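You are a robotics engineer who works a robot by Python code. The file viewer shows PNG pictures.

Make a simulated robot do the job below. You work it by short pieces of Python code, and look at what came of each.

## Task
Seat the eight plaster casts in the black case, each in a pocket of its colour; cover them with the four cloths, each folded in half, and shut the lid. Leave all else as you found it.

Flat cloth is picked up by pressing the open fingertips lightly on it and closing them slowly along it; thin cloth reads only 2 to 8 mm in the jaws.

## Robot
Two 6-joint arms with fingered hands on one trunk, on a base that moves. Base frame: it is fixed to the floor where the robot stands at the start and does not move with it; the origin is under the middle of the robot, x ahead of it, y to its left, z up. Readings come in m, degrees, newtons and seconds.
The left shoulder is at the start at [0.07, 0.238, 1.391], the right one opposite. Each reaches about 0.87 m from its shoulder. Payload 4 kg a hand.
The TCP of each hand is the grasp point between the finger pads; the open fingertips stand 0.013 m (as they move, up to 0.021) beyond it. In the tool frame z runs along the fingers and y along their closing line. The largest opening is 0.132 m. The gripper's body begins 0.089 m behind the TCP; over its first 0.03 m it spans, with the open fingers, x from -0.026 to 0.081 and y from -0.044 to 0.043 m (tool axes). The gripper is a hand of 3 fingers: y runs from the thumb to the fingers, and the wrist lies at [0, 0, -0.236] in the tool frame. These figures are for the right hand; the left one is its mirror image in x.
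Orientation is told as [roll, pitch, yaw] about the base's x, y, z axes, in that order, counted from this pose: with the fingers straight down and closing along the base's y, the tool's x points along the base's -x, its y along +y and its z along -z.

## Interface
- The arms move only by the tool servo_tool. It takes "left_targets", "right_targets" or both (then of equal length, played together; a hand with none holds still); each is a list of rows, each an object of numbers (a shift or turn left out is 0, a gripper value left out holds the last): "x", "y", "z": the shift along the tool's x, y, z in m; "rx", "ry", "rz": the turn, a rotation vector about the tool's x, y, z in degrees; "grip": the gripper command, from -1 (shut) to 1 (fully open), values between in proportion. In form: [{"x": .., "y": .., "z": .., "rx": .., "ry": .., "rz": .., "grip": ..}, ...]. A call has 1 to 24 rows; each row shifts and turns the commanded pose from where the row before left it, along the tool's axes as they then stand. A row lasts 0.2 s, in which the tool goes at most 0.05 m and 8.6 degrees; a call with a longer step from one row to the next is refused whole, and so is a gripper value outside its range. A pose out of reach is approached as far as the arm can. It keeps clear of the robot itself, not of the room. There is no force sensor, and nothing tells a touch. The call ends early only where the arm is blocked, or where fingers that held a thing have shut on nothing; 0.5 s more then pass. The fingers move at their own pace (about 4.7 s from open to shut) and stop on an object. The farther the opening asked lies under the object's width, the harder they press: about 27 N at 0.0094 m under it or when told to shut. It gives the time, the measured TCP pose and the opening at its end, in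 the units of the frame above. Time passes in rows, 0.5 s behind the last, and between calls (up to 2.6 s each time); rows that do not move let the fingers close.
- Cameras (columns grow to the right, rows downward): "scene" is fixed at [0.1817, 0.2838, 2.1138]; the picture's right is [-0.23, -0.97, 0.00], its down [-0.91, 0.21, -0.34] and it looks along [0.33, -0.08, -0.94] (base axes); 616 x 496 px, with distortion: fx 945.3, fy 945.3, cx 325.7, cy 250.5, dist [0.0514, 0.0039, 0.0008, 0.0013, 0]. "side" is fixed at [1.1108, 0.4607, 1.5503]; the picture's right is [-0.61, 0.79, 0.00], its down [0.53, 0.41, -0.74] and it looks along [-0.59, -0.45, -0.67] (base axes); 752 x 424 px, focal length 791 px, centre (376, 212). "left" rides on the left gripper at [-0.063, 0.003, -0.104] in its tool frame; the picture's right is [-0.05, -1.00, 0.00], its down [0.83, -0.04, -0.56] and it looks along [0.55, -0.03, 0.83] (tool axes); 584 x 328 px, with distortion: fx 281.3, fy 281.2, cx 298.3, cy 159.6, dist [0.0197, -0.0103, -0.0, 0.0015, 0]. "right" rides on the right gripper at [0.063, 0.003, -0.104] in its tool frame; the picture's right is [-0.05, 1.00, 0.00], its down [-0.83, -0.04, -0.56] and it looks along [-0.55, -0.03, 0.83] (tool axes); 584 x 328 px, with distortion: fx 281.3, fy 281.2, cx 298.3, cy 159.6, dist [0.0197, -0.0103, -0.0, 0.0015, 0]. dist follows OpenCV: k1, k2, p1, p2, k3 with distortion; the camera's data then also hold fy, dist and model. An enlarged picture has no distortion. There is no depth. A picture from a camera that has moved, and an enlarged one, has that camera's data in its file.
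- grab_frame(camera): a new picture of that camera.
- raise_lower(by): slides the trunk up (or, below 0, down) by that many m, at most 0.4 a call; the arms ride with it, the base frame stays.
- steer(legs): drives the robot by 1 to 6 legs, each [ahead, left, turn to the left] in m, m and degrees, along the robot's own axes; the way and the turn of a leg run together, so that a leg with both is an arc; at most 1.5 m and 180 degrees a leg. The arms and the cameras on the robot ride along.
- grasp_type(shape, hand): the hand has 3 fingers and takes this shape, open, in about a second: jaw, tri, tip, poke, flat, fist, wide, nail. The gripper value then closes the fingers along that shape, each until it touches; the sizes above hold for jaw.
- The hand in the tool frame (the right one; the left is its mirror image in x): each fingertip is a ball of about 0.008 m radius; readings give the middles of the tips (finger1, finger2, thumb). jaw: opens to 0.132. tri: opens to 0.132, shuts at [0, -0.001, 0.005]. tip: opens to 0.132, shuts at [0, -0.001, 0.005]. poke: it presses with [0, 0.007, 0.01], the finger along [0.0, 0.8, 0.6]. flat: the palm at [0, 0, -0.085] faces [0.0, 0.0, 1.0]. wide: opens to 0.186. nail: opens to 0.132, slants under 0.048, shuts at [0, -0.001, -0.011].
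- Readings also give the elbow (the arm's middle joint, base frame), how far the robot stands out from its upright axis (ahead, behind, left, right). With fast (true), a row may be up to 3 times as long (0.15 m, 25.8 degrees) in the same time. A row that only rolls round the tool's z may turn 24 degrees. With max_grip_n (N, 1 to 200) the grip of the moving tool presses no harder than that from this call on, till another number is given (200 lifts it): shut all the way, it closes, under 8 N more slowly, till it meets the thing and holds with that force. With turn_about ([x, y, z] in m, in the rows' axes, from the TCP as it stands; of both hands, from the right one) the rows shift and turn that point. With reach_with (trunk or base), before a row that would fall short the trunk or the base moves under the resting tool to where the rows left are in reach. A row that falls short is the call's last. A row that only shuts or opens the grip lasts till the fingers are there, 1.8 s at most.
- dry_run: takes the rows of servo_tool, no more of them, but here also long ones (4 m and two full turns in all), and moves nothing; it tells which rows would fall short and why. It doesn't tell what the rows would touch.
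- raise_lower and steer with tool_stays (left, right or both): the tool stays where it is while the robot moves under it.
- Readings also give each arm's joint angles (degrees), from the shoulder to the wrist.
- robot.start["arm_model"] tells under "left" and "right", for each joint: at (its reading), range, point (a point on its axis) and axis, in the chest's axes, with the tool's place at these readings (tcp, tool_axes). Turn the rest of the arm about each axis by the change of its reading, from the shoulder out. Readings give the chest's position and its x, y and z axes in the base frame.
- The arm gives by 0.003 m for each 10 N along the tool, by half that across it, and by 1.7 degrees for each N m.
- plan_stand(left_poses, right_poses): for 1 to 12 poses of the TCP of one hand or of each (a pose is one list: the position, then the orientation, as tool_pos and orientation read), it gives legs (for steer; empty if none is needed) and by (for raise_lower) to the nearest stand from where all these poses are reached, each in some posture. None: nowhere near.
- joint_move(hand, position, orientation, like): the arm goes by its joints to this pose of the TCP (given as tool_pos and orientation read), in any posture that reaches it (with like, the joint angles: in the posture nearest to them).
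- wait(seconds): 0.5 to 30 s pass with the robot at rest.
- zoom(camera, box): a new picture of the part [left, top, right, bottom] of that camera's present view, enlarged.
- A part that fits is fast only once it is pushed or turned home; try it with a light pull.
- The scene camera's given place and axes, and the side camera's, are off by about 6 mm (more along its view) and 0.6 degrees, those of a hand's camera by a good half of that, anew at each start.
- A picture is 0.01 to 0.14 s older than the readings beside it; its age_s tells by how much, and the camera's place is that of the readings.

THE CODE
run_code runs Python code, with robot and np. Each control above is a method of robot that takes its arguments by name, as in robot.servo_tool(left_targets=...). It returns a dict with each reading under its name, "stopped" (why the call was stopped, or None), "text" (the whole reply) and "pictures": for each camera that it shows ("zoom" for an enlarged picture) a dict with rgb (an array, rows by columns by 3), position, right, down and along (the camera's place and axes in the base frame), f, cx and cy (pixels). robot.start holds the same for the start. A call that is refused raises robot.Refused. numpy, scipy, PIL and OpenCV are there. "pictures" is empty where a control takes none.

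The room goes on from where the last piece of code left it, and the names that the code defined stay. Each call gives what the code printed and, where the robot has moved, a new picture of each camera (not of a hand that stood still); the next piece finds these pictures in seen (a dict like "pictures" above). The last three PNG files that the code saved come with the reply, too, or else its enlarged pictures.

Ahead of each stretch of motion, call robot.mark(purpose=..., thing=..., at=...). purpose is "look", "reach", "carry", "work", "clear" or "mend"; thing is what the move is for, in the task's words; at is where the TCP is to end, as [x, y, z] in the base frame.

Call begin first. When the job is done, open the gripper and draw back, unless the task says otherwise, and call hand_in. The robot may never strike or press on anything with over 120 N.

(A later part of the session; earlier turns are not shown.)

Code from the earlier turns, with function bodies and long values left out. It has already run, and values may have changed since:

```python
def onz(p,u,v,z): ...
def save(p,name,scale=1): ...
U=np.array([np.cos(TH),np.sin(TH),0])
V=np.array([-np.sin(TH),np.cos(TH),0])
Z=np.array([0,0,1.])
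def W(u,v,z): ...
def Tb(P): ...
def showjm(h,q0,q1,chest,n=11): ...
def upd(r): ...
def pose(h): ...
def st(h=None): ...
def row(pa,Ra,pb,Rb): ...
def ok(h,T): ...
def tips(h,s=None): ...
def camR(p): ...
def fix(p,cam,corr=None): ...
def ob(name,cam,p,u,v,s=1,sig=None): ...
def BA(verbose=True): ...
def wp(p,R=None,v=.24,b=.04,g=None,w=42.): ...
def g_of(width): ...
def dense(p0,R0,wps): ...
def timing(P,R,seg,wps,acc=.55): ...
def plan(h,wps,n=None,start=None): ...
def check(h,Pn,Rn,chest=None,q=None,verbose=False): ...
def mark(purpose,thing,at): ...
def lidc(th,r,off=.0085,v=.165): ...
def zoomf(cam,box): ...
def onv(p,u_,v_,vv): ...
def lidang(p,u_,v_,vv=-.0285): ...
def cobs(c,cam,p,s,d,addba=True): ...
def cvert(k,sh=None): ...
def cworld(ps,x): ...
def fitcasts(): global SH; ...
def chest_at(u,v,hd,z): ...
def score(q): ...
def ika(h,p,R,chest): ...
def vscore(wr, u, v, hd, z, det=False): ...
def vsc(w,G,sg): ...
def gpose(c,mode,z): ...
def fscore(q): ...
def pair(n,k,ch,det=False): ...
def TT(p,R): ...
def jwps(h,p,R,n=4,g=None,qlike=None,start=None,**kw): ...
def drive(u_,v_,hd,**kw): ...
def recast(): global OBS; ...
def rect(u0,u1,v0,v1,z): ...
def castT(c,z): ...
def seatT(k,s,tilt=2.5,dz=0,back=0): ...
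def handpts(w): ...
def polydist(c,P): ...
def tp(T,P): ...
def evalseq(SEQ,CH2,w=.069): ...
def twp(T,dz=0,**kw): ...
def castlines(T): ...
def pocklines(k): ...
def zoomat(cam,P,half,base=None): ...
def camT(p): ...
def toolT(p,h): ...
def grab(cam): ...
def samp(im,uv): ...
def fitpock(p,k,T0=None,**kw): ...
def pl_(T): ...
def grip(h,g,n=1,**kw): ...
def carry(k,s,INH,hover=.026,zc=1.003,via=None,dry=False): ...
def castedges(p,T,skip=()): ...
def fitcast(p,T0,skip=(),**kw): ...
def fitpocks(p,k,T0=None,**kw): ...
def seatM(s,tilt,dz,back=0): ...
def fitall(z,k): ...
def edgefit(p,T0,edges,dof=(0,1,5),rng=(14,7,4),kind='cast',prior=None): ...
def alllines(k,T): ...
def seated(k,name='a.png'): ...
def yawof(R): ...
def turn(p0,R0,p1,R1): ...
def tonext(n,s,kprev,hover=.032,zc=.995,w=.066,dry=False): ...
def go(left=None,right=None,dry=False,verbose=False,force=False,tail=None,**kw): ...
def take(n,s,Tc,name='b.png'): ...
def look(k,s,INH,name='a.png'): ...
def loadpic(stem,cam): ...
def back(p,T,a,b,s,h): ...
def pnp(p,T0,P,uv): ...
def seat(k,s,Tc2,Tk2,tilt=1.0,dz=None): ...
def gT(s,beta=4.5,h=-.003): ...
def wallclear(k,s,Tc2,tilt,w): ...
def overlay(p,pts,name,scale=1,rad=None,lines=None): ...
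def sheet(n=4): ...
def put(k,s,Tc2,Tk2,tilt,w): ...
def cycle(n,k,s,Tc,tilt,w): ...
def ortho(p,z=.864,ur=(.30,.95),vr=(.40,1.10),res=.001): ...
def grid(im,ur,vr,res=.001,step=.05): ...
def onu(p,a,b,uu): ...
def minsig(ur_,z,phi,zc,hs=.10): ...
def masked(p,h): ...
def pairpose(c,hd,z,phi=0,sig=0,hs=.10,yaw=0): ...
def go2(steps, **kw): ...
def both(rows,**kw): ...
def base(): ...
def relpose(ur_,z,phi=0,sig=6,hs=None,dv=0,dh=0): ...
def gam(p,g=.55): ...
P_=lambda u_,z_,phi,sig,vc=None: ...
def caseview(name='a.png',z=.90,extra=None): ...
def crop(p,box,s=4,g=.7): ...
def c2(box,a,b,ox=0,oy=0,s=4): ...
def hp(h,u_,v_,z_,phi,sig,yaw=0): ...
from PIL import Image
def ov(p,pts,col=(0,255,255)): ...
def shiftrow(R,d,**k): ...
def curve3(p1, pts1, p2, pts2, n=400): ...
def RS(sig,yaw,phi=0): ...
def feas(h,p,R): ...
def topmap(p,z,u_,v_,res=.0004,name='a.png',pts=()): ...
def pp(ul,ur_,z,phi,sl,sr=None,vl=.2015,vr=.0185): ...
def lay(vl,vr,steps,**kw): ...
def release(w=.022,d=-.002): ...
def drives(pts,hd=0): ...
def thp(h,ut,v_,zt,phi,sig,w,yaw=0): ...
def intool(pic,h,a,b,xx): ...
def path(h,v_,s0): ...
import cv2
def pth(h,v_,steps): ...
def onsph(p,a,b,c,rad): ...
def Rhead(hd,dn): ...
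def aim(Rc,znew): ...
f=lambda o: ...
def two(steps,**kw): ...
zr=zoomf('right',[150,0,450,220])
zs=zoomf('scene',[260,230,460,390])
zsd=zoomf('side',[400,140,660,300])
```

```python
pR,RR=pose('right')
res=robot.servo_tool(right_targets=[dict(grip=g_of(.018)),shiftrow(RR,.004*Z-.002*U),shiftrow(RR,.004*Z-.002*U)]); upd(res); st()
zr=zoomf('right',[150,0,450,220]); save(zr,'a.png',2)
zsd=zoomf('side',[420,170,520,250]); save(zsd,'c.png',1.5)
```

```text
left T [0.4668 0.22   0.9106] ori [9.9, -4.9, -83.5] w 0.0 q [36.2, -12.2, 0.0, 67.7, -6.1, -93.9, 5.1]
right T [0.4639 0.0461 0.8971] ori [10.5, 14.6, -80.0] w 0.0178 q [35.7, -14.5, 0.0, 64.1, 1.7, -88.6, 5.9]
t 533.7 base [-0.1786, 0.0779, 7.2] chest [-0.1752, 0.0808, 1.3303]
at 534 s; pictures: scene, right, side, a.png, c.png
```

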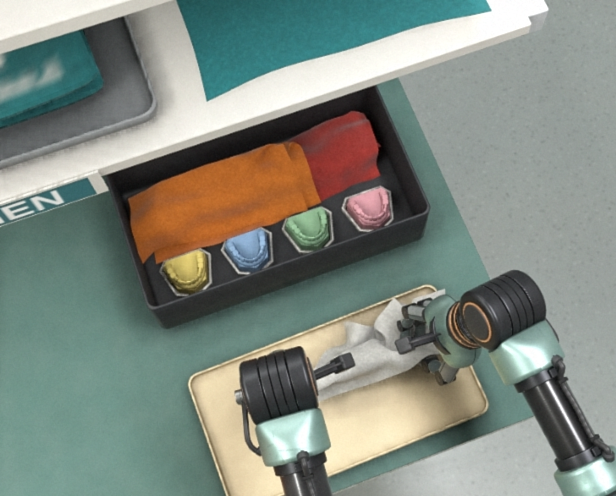

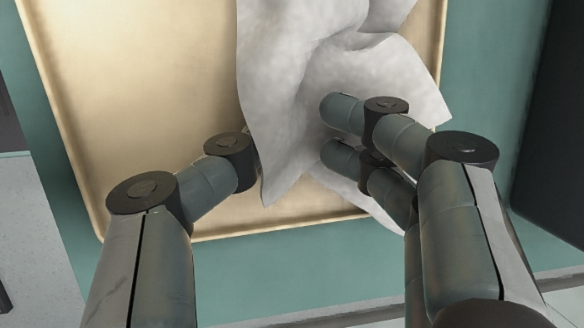

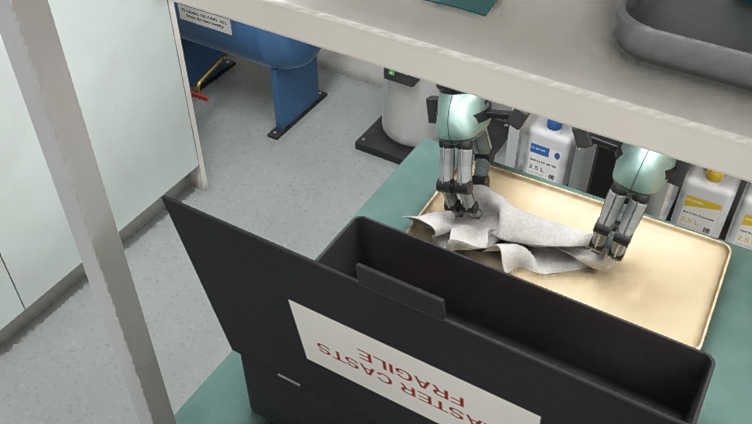

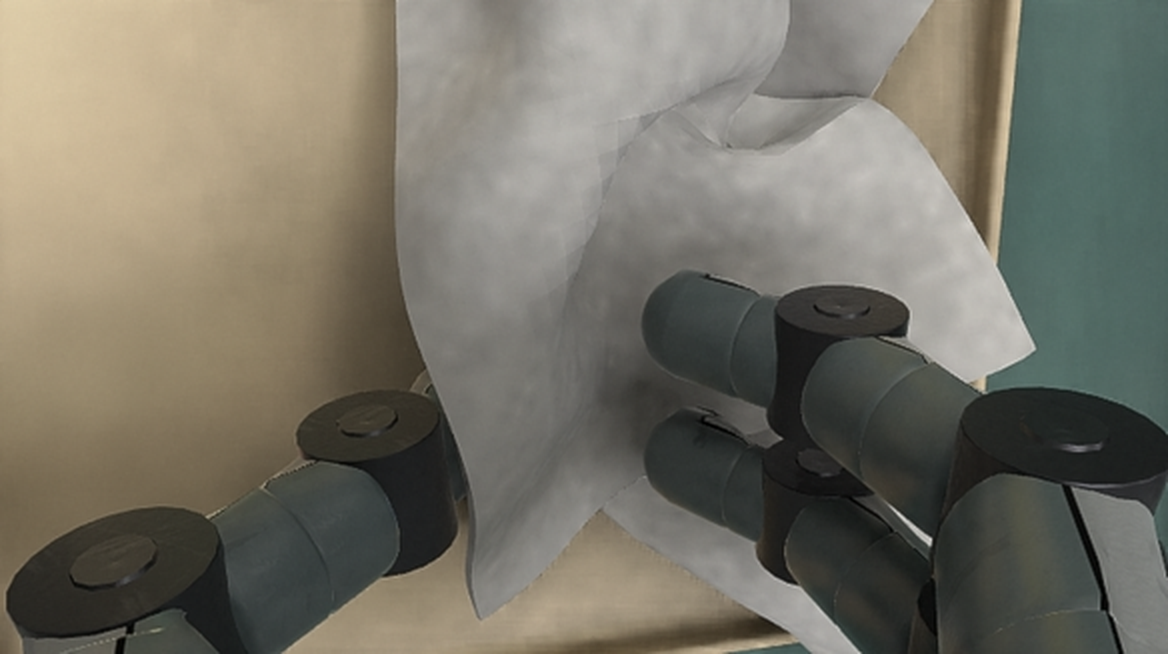

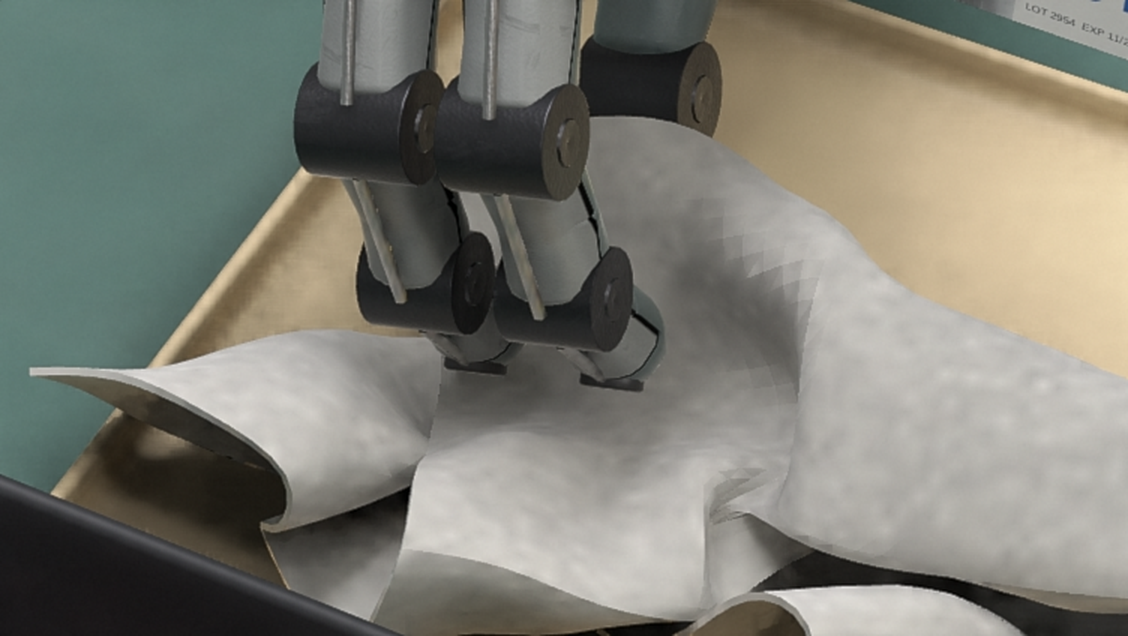

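```python
res=robot.servo_tool(right_targets=[dict(grip=-1.)]*2); upd(res); print(res['stopped'])
mark('mend','white cloth',W(.565,.045,1.095))
go(left=[wp(*hp('left',.505,.22,1.0,14,5),v=.14,b=.04),wp(*hp('left',.565,.22,1.085,17,4),v=.12)],
   right=[wp(*hp('right',.505,.046,1.0,14,13),v=.14,b=.04),wp(*hp('right',.565,.045,1.10,17,9),v=.12)])
st()
zs=zoomf('scene',[240,180,460,360]); save(zs,'a.png',1.5)
zsd=zoomf('side',[380,90,690,320]); save(zsd,'b.png',1.5)
```

```text
None
left 10 rows; ik err 0.0000 margin 11 q2min -12 q4min 49 |q6|min 94 step 4 shelf 0.113 end [ 63. -11.   0.  49.  -3. -96.   7.]
right 10 rows; ik err 0.0000 margin 8 q2min -15 q4min 44 |q6|min 89 step 5 shelf 0.108 end [ 67. -15.   0.  44.  -1. -93.  11.]
left at [0.5657 0.2195 1.0849] err mm [ 0.7 -0.5 -0.1] w 0.0 t 538.4
right at [0.5655 0.0444 1.0996] err mm [ 0.5 -0.6 -0.4] w 0.0 t 538.4
left T [0.5657 0.2195 1.0849] ori [17.0, -3.9, -84.1] w 0.0 q [62.4, -11.0, 0.0, 51.5, -3.7, -96.7, 7.2]
right T [0.5655 0.0444 1.0996] ori [17.2, 8.7, -79.9] w 0.0 q [65.5, -14.8, 0.0, 47.1, -0.8, -94.5, 10.7]
t 538.4 base [-0.1786, 0.0778, 7.2] chest [-0.1741, 0.081, 1.3303]
at 539 s; pictures: scene, right, left, side, a.png, b.png
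```

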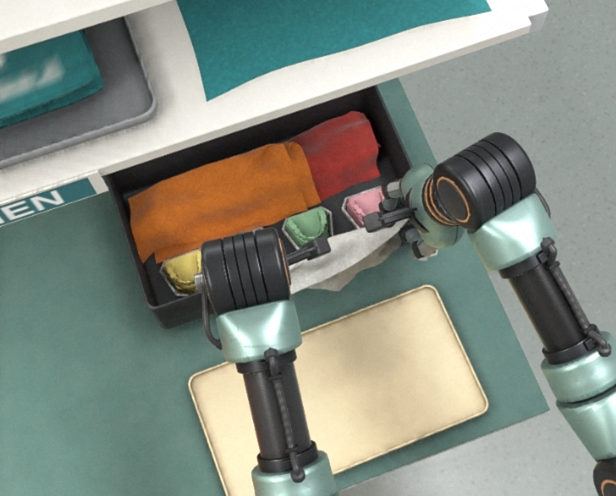

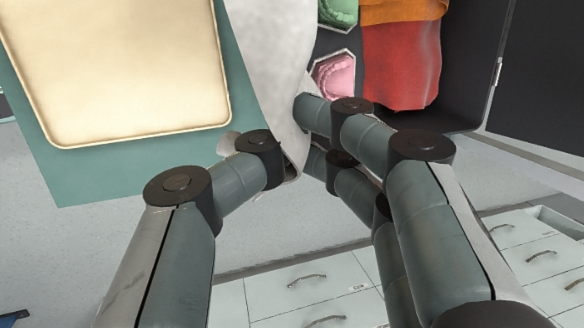

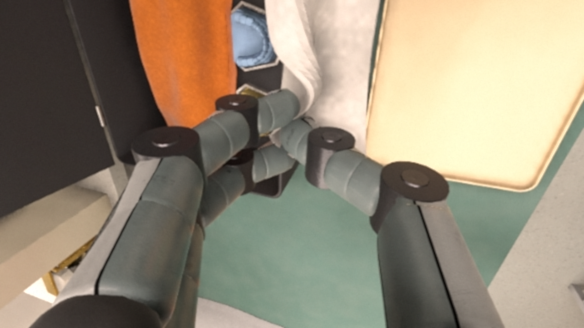

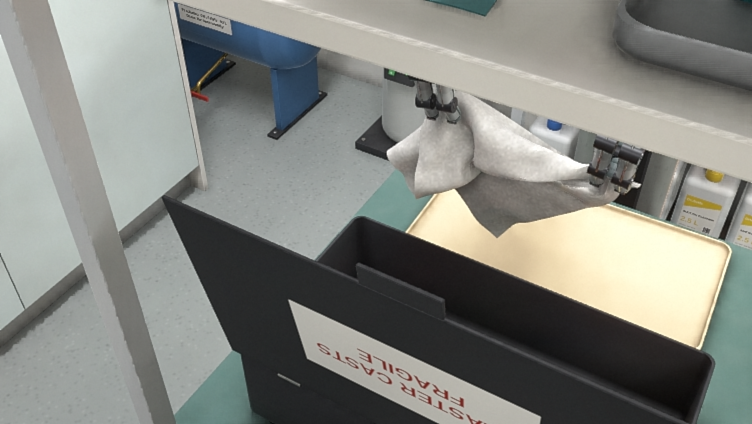

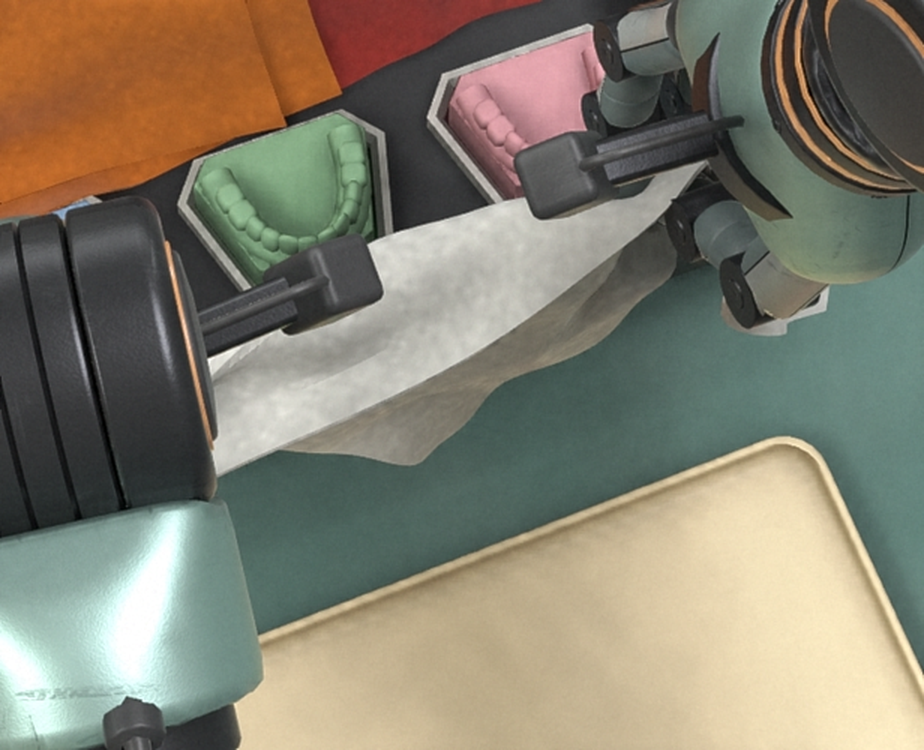

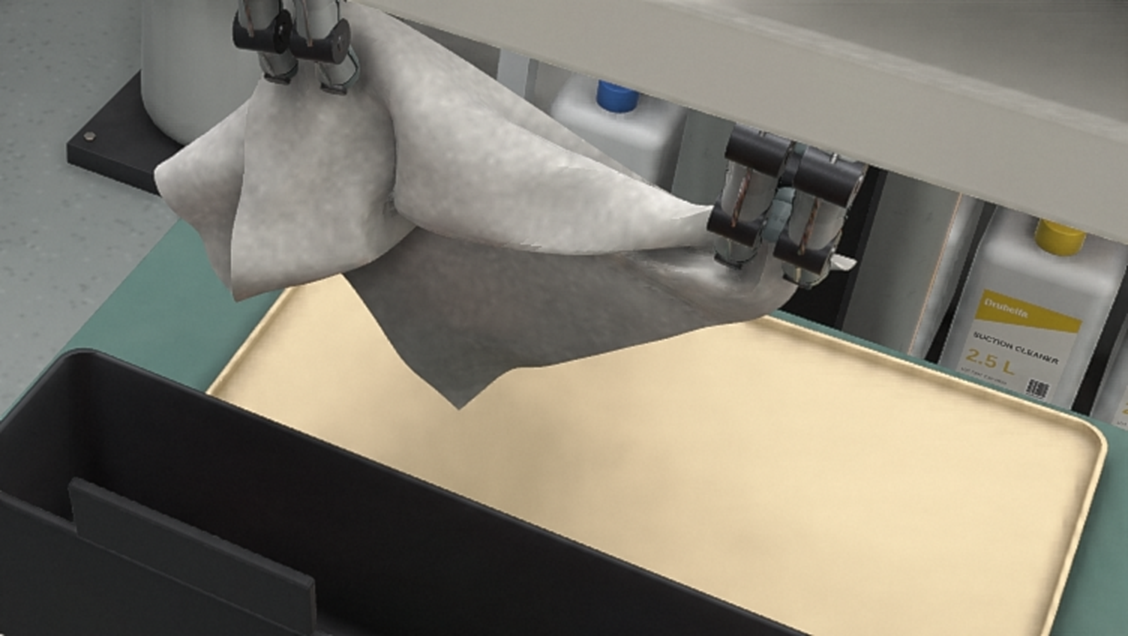

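```python
mark('mend','white cloth',W(.50,.05,.925))
go(left=[wp(*hp('left',.54,.218,.99,20,5),v=.13,b=.04),wp(*hp('left',.50,.215,.945,20,8),v=.1)],
   right=[wp(*hp('right',.545,.048,.985,24,14),v=.13,b=.04),wp(*hp('right',.505,.05,.925,30,19),v=.1)])
z0=zoomf('side',[390,150,520,260])
res=robot.servo_tool(right_targets=[dict(grip=g_of(.016))]); upd(res); st()
zr=zoomf('right',[150,0,450,220]); save(zr,'a.png',2)
save(z0,'b.png',1.5)
zsd=zoomf('side',[390,150,520,260]); save(zsd,'c.png',1.5)
```

```text
left 9 rows; ik err 0.0000 margin 11 q2min -12 q4min 52 |q6|min 88 step 4 shelf 0.122 end [ 36. -12.   0.  72.  -3. -88.   3.]
right 9 rows; ik err 0.0000 margin 8 q2min -15 q4min 48 |q6|min 73 step 5 shelf 0.120 end [ 29. -15.   0.  74.   5. -73.  -2.]
right hand would fall short: row 8, 9 (row 8: the arm would meet the robot's body; short by 0.019 m and 2.0 degrees; the last pose is in reach with the trunk moved by 0.1 m; with reach_with the robot looks for a place from which the rows are in reach)
left fingertips at the last pose, as now bent (base frame): [[0.477, 0.264, 0.943], [0.475, 0.289, 0.943], [0.468, 0.276, 0.942]]
right fingertips at the last pose, as now bent (base frame): [[0.497, 0.127, 0.926], [0.502, 0.105, 0.918], [0.491, 0.114, 0.92]]
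Traceback (most recent call last):
  File "code272", line 3, in <module>
    go(left=[wp(*hp('left',.54,.218,.99,20,5),v=.13,b=.04),wp(*hp('left',.50,.215,.945,20,8),v=.1)],
    ~~^^^^^^^^^^^^^^^^^^^^^^^^^^^^^^^^^^^^^^^^^^^^^^^^^^^^^^^^^^^^^^^^^^^^^^^^^^^^^^^^^^^^^^^^^^^^^^
  File "code54", line 11, in go
    if 'fall short' in tx: print(tx);raise RuntimeError('dry run')
                                     ^^^^^^^^^^^^^^^^^^^^^^^^^^^^^
RuntimeError: dry run
at 539 s; pictures: scene, side
```

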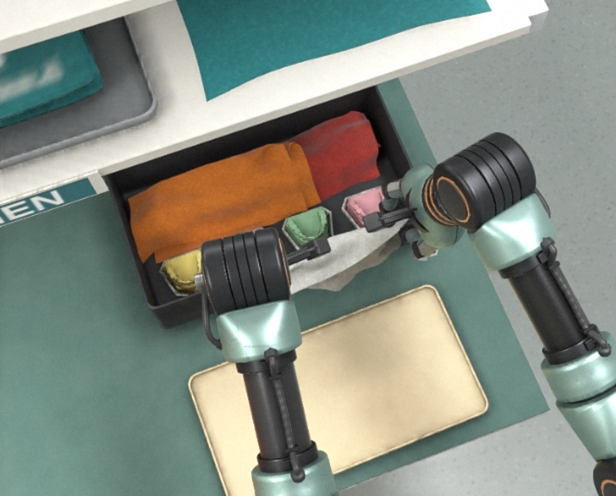

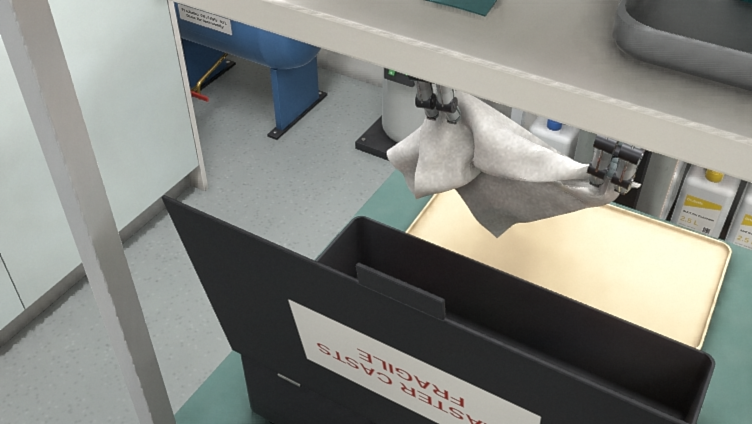

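```python
go(left=[wp(*hp('left',.545,.215,.99,20,5),v=.13,b=.04),wp(*hp('left',.515,.21,.945,20,8),v=.1)],
   right=[wp(*hp('right',.555,.046,.985,22,14),v=.13,b=.04),wp(*hp('right',.52,.046,.925,26,21),v=.1)])
z0=zoomf('side',[390,150,520,260])
res=robot.servo_tool(right_targets=[dict(grip=g_of(.016))]); upd(res); st()
zr=zoomf('right',[150,0,450,220]); save(zr,'a.png',2)
save(z0,'b.png',1.5)
zsd=zoomf('side',[390,150,520,260]); save(zsd,'c.png',1.5)
```

```text
left 9 rows; ik err 0.0000 margin 11 q2min -12 q4min 51 |q6|min 85 step 3 shelf 0.121 end [ 39. -12.   0.  66.  -3. -85.   4.]
right 9 rows; ik err 0.0000 margin 8 q2min -15 q4min 47 |q6|min 74 step 4 shelf 0.117 end [ 35. -12.   0.  65.  10. -74.  -1.]
left at [0.5144 0.2106 0.9449] err mm [-0.6  0.6 -0.1] w 0.0 t 540.9
right at [0.5188 0.0464 0.9259] err mm [-1.2  0.4  0.9] w 0.0 t 540.9
left T [0.5144 0.2107 0.9452] ori [19.9, -7.2, -85.3] w 0.0 q [38.9, -12.0, 0.0, 67.5, -3.8, -86.3, 4.2]
right T [0.5189 0.0465 0.9257] ori [27.3, 18.9, -73.4] w 0.0166 q [34.9, -11.9, 0.0, 66.6, 9.6, -75.2, -0.5]
t 542.6 base [-0.1786, 0.0779, 7.2] chest [-0.175, 0.0807, 1.3303]
at 543 s; pictures: scene, right, left, side, a.png, b.png, c.png
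```

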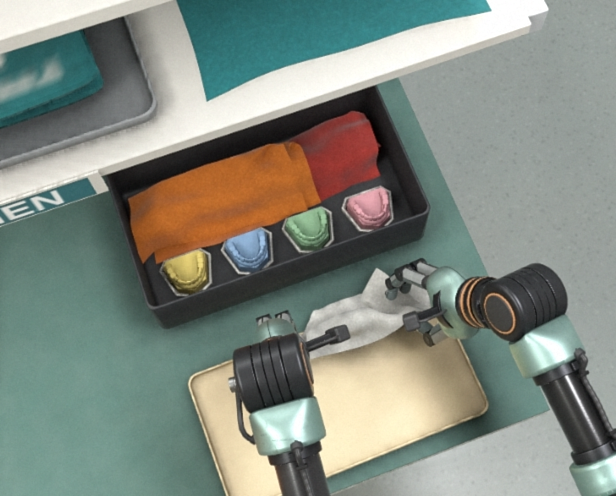

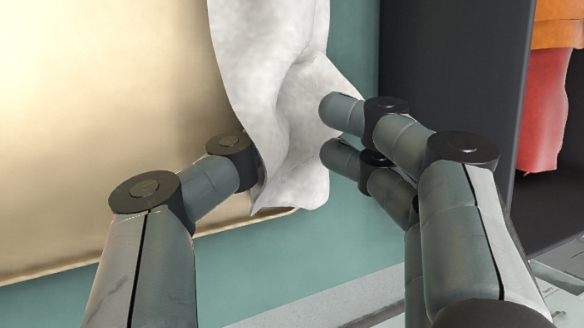

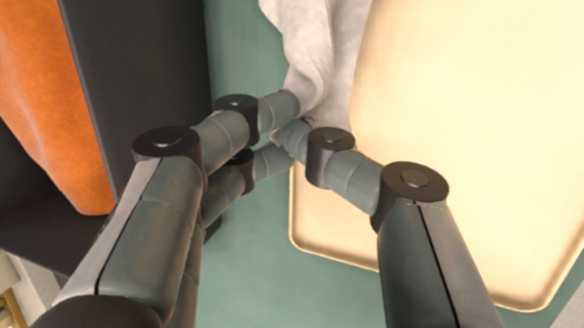

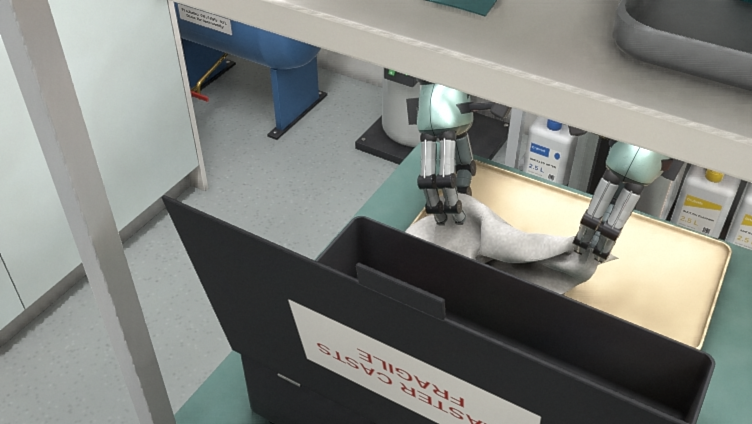

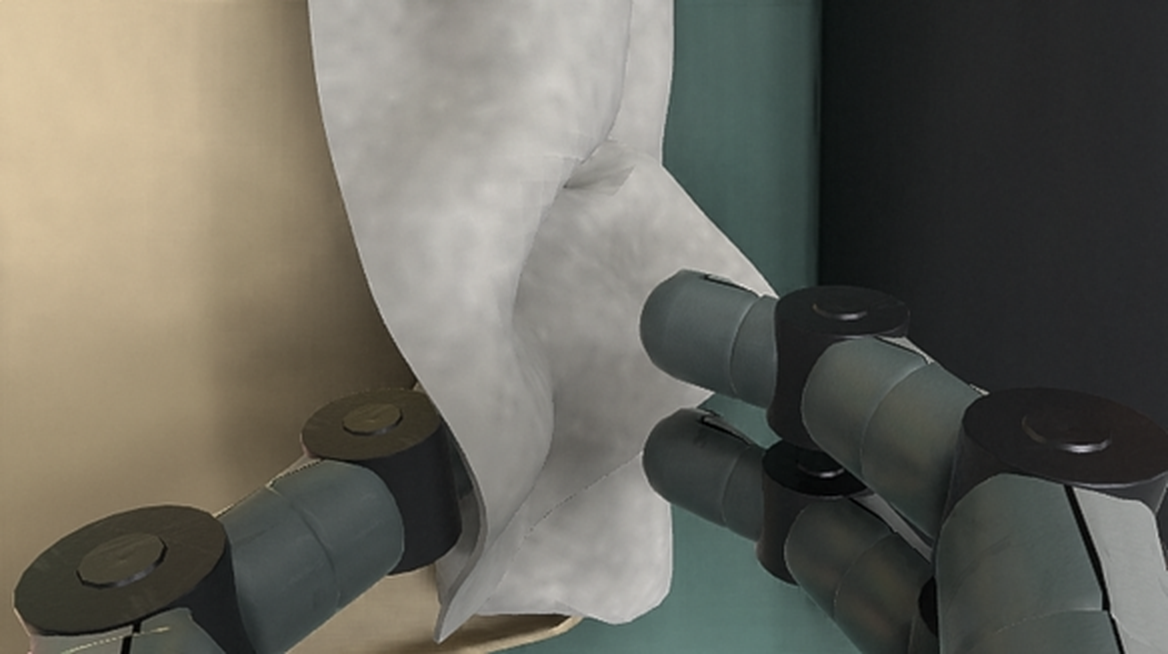

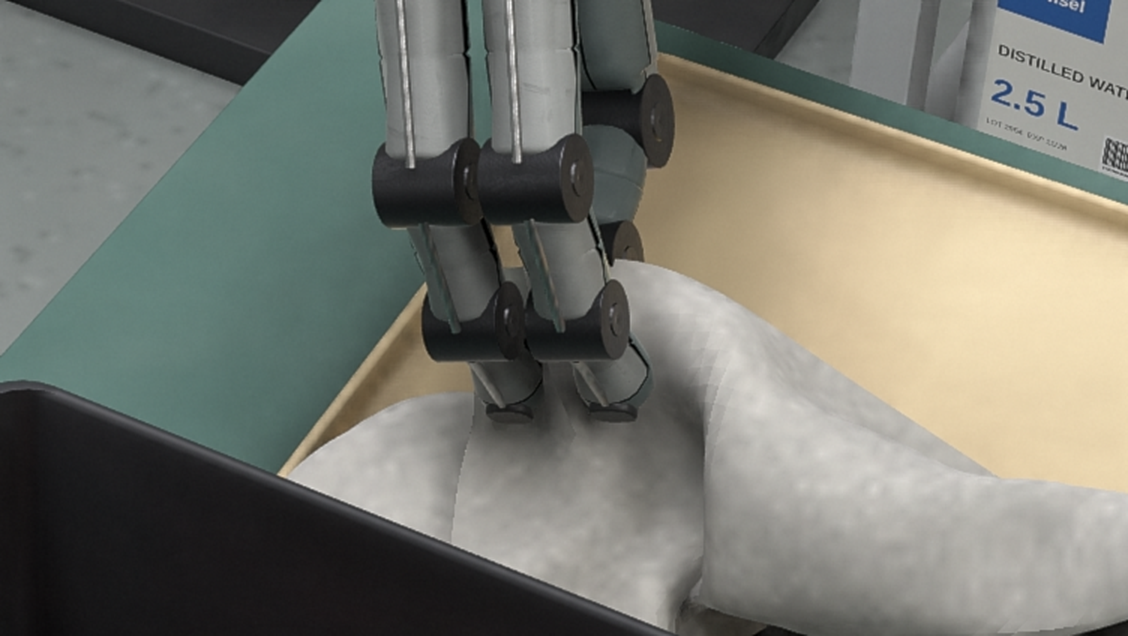

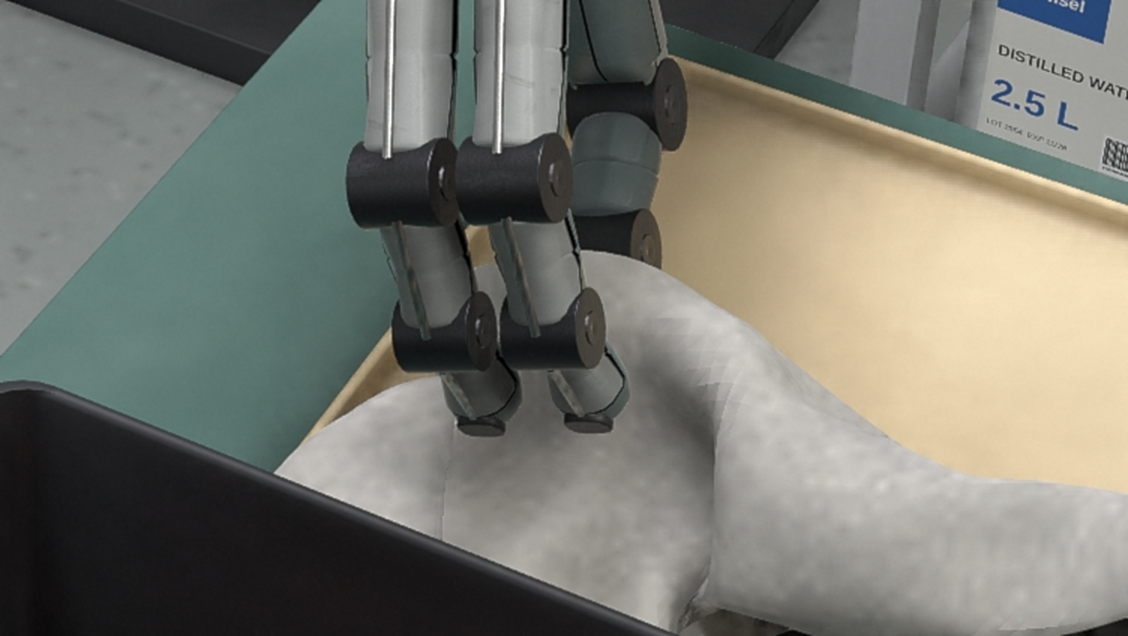

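```python
zs=zoomf('scene',[380,280,450,350]); save(zs,'a.png',1.5)
zr=zoomf('right',[215,110,335,220]); save(zr,'b.png',2)
zr2=zoomf('right',[260,20,350,90]); save(zr2,'c.png',2)
```

```text
at 543 s; pictures: a.png, b.png, c.png
```

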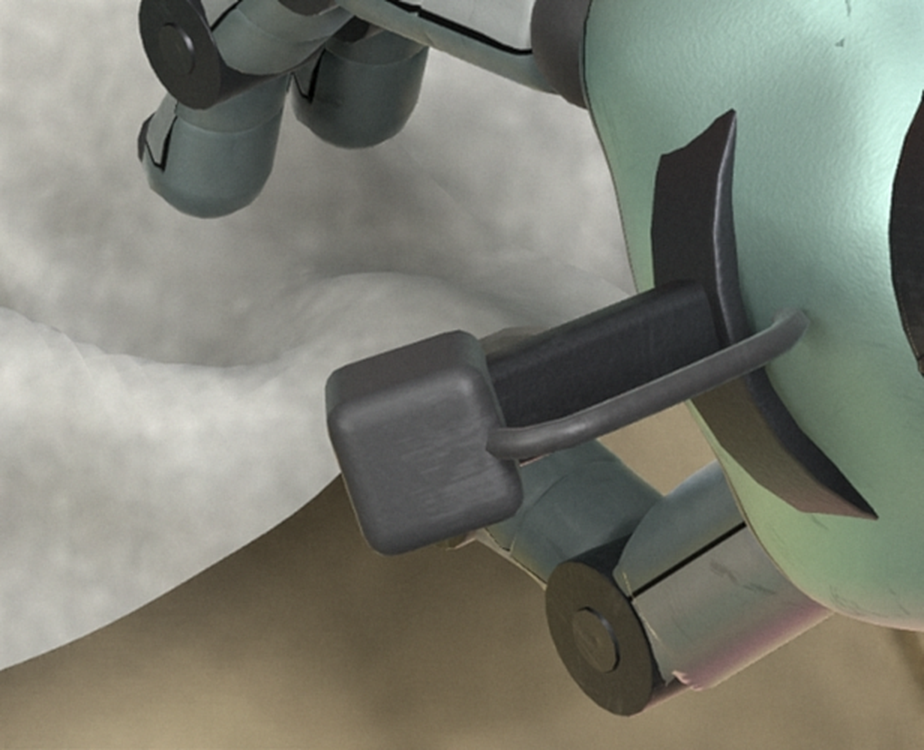

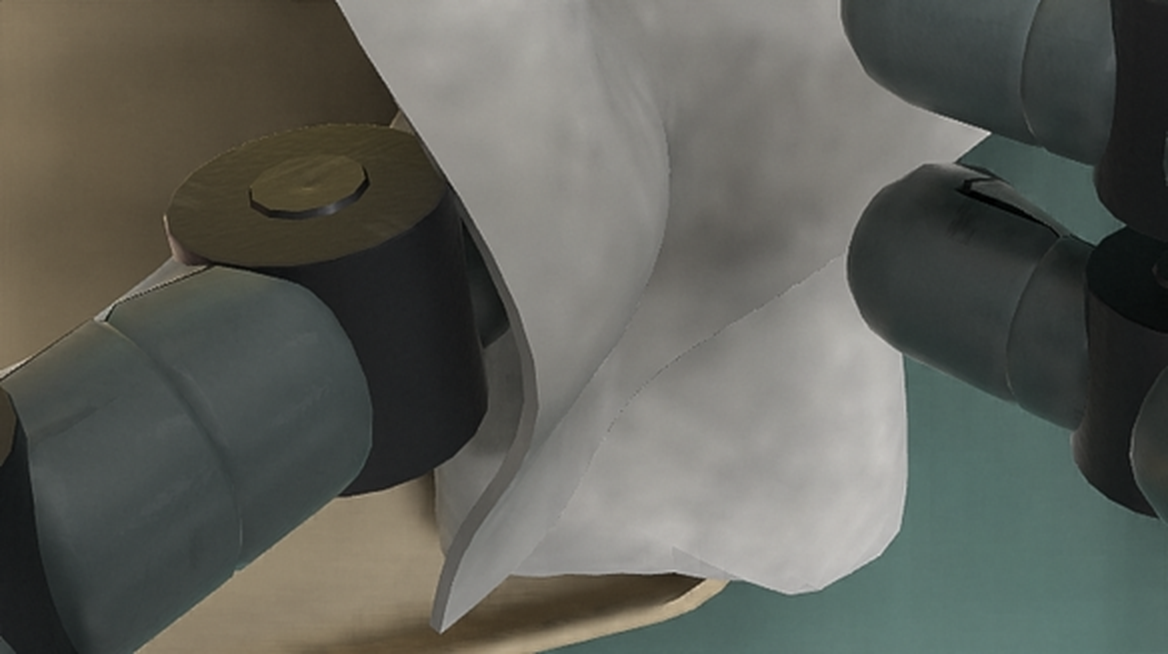

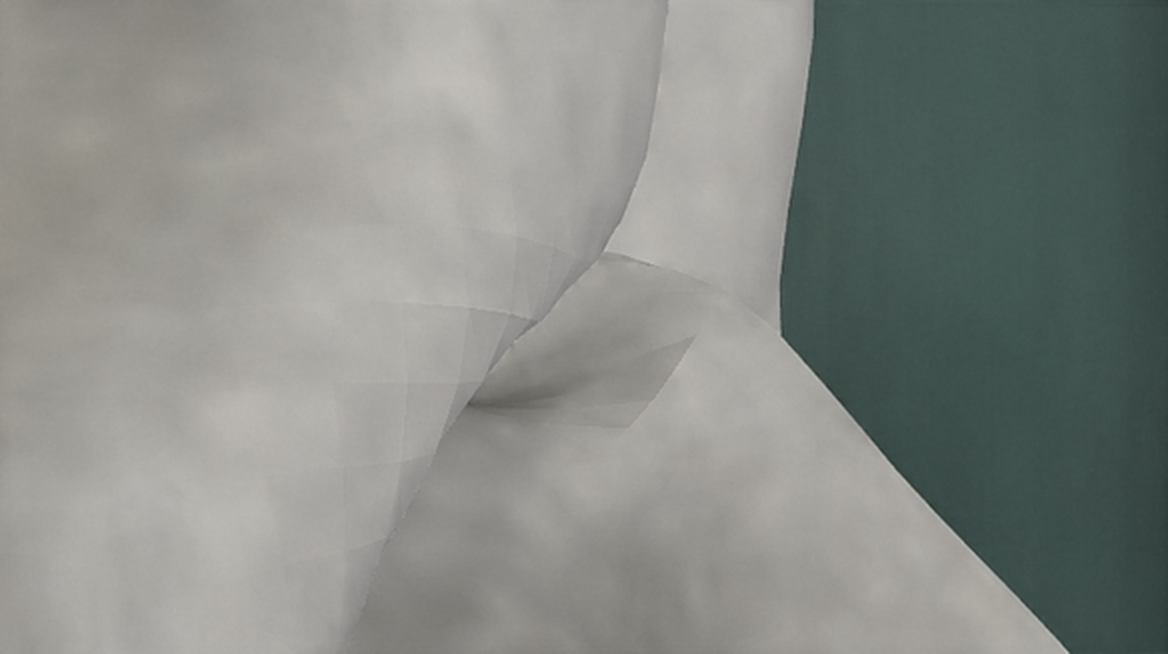

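```python
pR,RR=pose('right')
res=robot.servo_tool(right_targets=[shiftrow(RR,.0055*Z-.001*U-.001*V)]*4); upd(res); st()
zr=zoomf('right',[150,0,450,220]); save(zr,'a.png',2)
zsd=zoomf('side',[390,150,520,260]); save(zsd,'c.png',1.5)
```

```text
left T [0.5144 0.2106 0.9452] ori [19.9, -7.2, -85.3] w 0.0 q [38.9, -12.0, 0.0, 67.5, -3.8, -86.3, 4.2]
right T [0.5149 0.0422 0.9473] ori [27.4, 18.9, -73.4] w 0.0166 q [34.6, -11.9, 0.0, 71.0, 9.4, -79.3, 0.1]
t 543.6 base [-0.1786, 0.0779, 7.2] chest [-0.175, 0.0807, 1.3303]
at 544 s; pictures: scene, right, side, a.png, c.png
```

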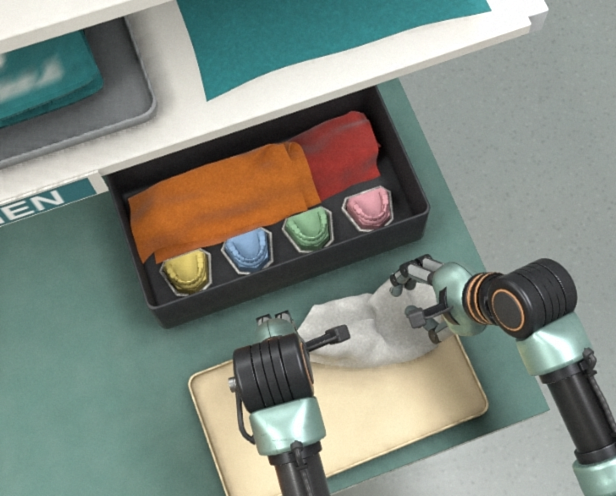

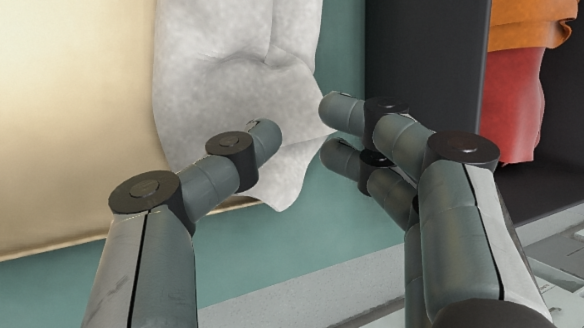

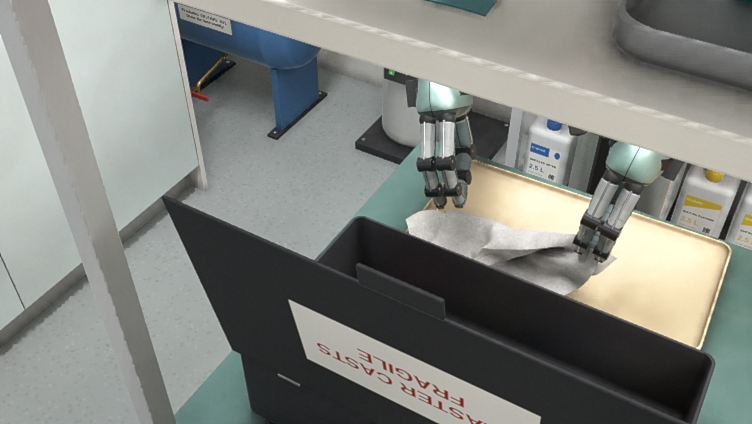

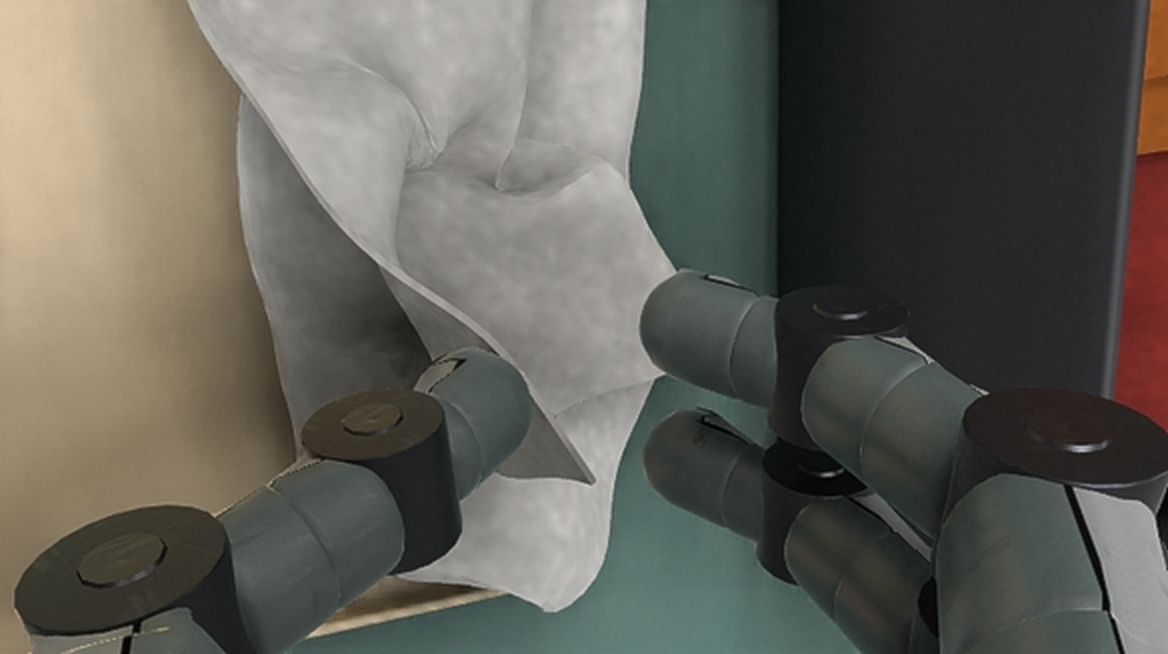

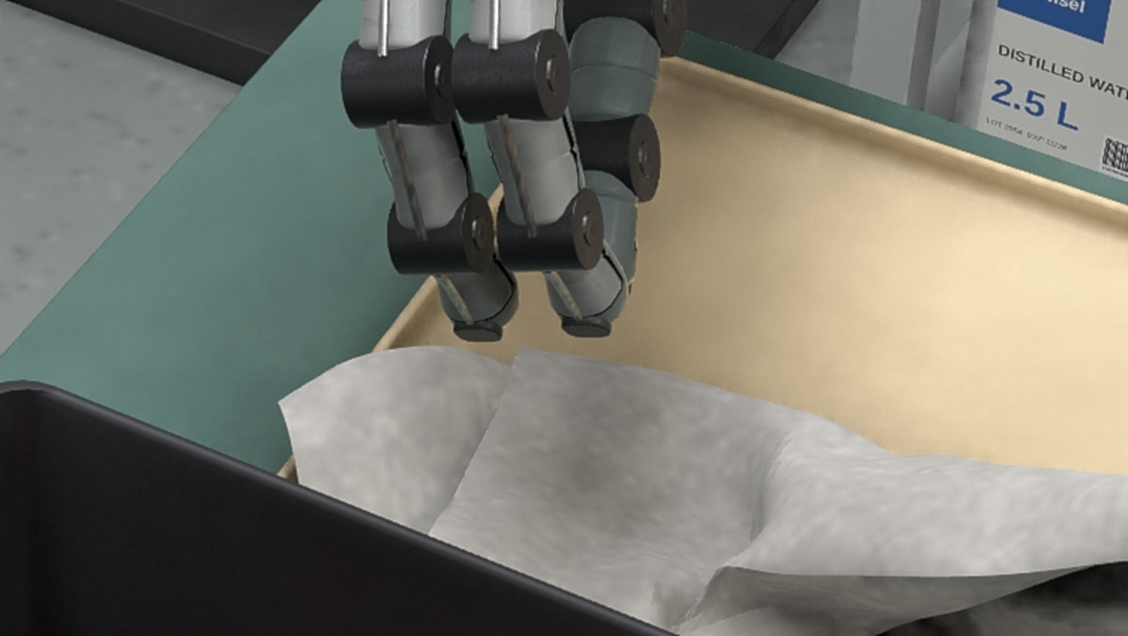

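```python
zr=zoomf('right',[130,20,370,230]); save(zr,'a.png',2)
zs=zoomf('scene',[320,260,460,380]); save(zs,'b.png',1.5)
zsd=zoomf('side',[390,170,560,290]); save(zsd,'c.png',1.5)
```

```text
at 545 s; pictures: a.png, b.png, c.png
```

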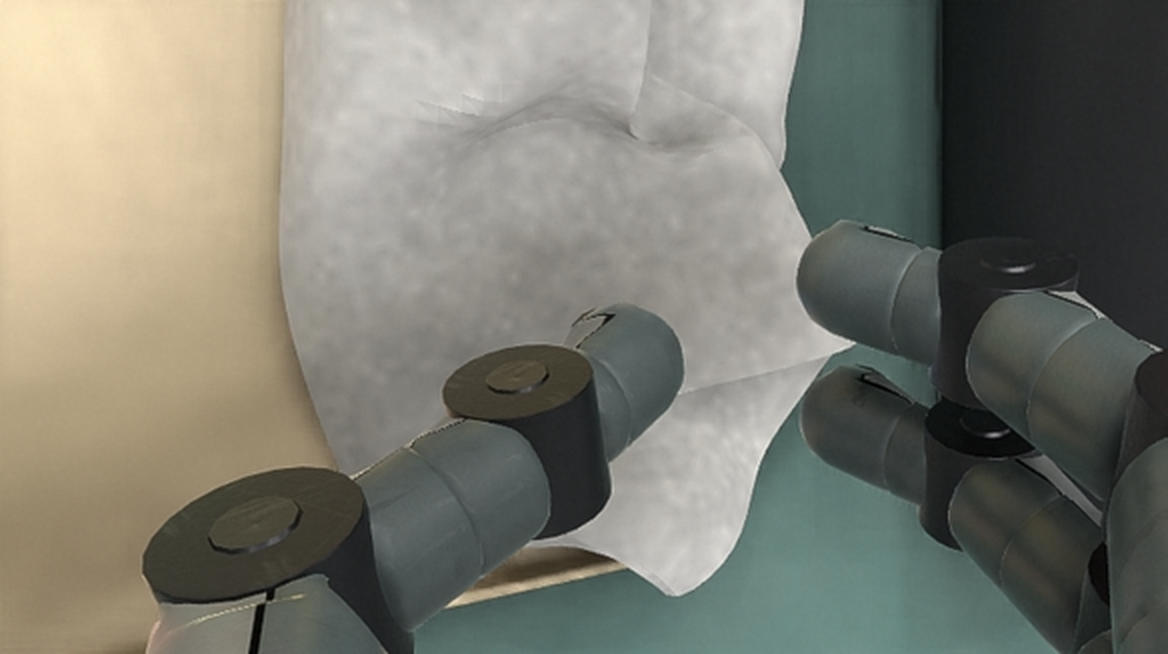

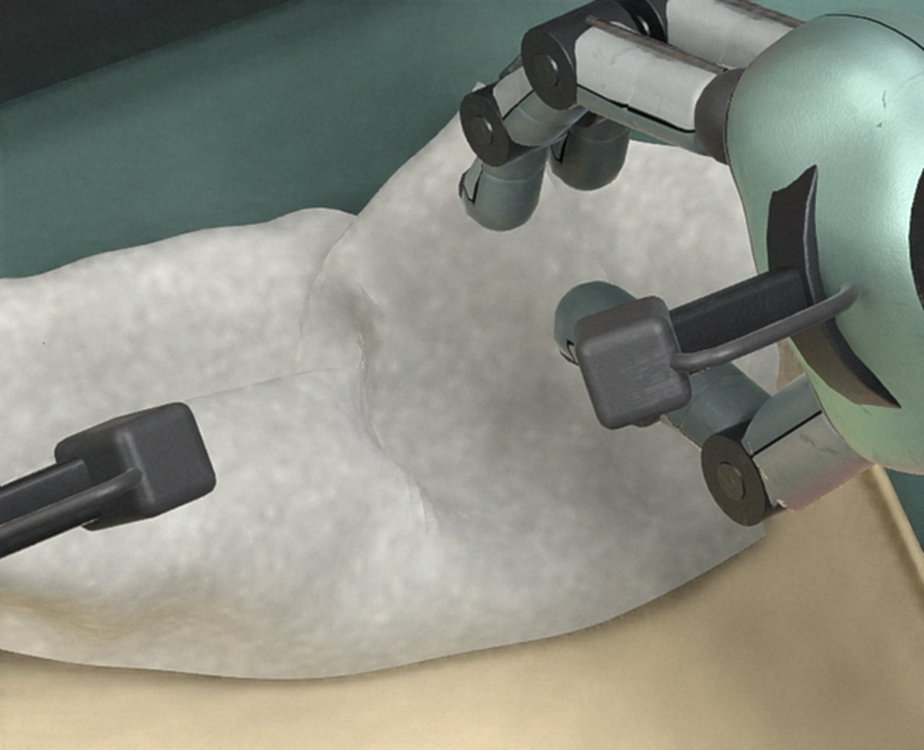

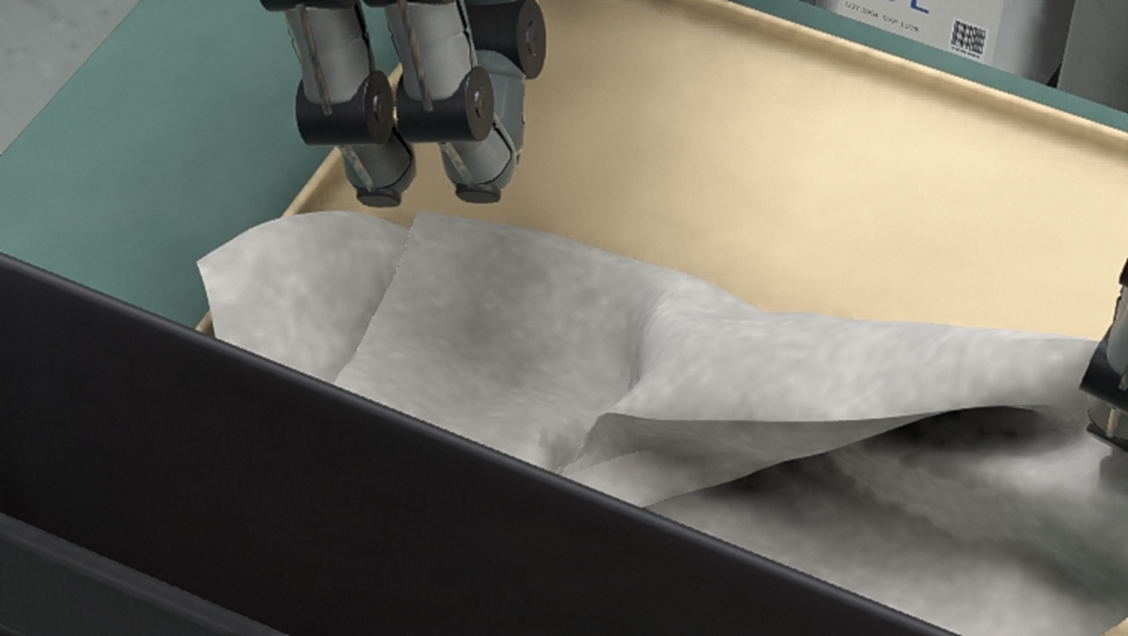

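```python
zq=zoomf('right',[150,0,450,220])
im=np.array(Image.fromarray(zq['rgb']).resize((1168,656)))
pts=[(243,97),(238,180),(255,280),(285,380),(300,450),(400,580),(480,592),(550,610)]
for a,b in pts: cv2.circle(im,(a,b),5,(255,0,0),-1)
Image.fromarray(im).save('a.png')
print([np.round(Tb(onz(zq,a/2,b/2,.87))[:2],3).tolist() for a,b in pts])
print('hem now',[np.round(Tb(onz(zs,a/1.5,b/1.5,.87))[:2],3).tolist() for a,b in [(765,535),(680,590),(600,625),(450,660),(290,678),(100,665)]])
print([np.round(Tb(onz(zr,a/2,b/2,.87))[:2],3).tolist() for a,b in [(288,5),(280,250),(300,370),(338,468),(685,392),(853,345)]])
print(robot.start['arm_model']['left'] if False else [ (k,np.round(j['range'])) for k,j in enumerate(robot.start['arm_model']['left']['joints'])] if 'joints' in robot.start['arm_model']['left'] else robot.start['arm_model']['left'].keys())
```

```text
[[0.478, 0.099], [0.475, 0.084], [0.476, 0.064], [0.479, 0.043], [0.481, 0.028], [0.499, -0.006], [0.518, -0.013], [0.537, -0.021]]
hem now [[0.463, 0.017], [0.458, 0.039], [0.457, 0.058], [0.461, 0.091], [0.47, 0.124], [0.487, 0.161]]
[[0.463, 0.105], [0.455, 0.061], [0.455, 0.038], [0.459, 0.018], [0.535, 0.025], [0.581, 0.032]]
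dict_keys(['at', 'range', 'point', 'axis', 'slides', 'tcp', 'tool_axes'])
at 545 s; pictures: a.png
```

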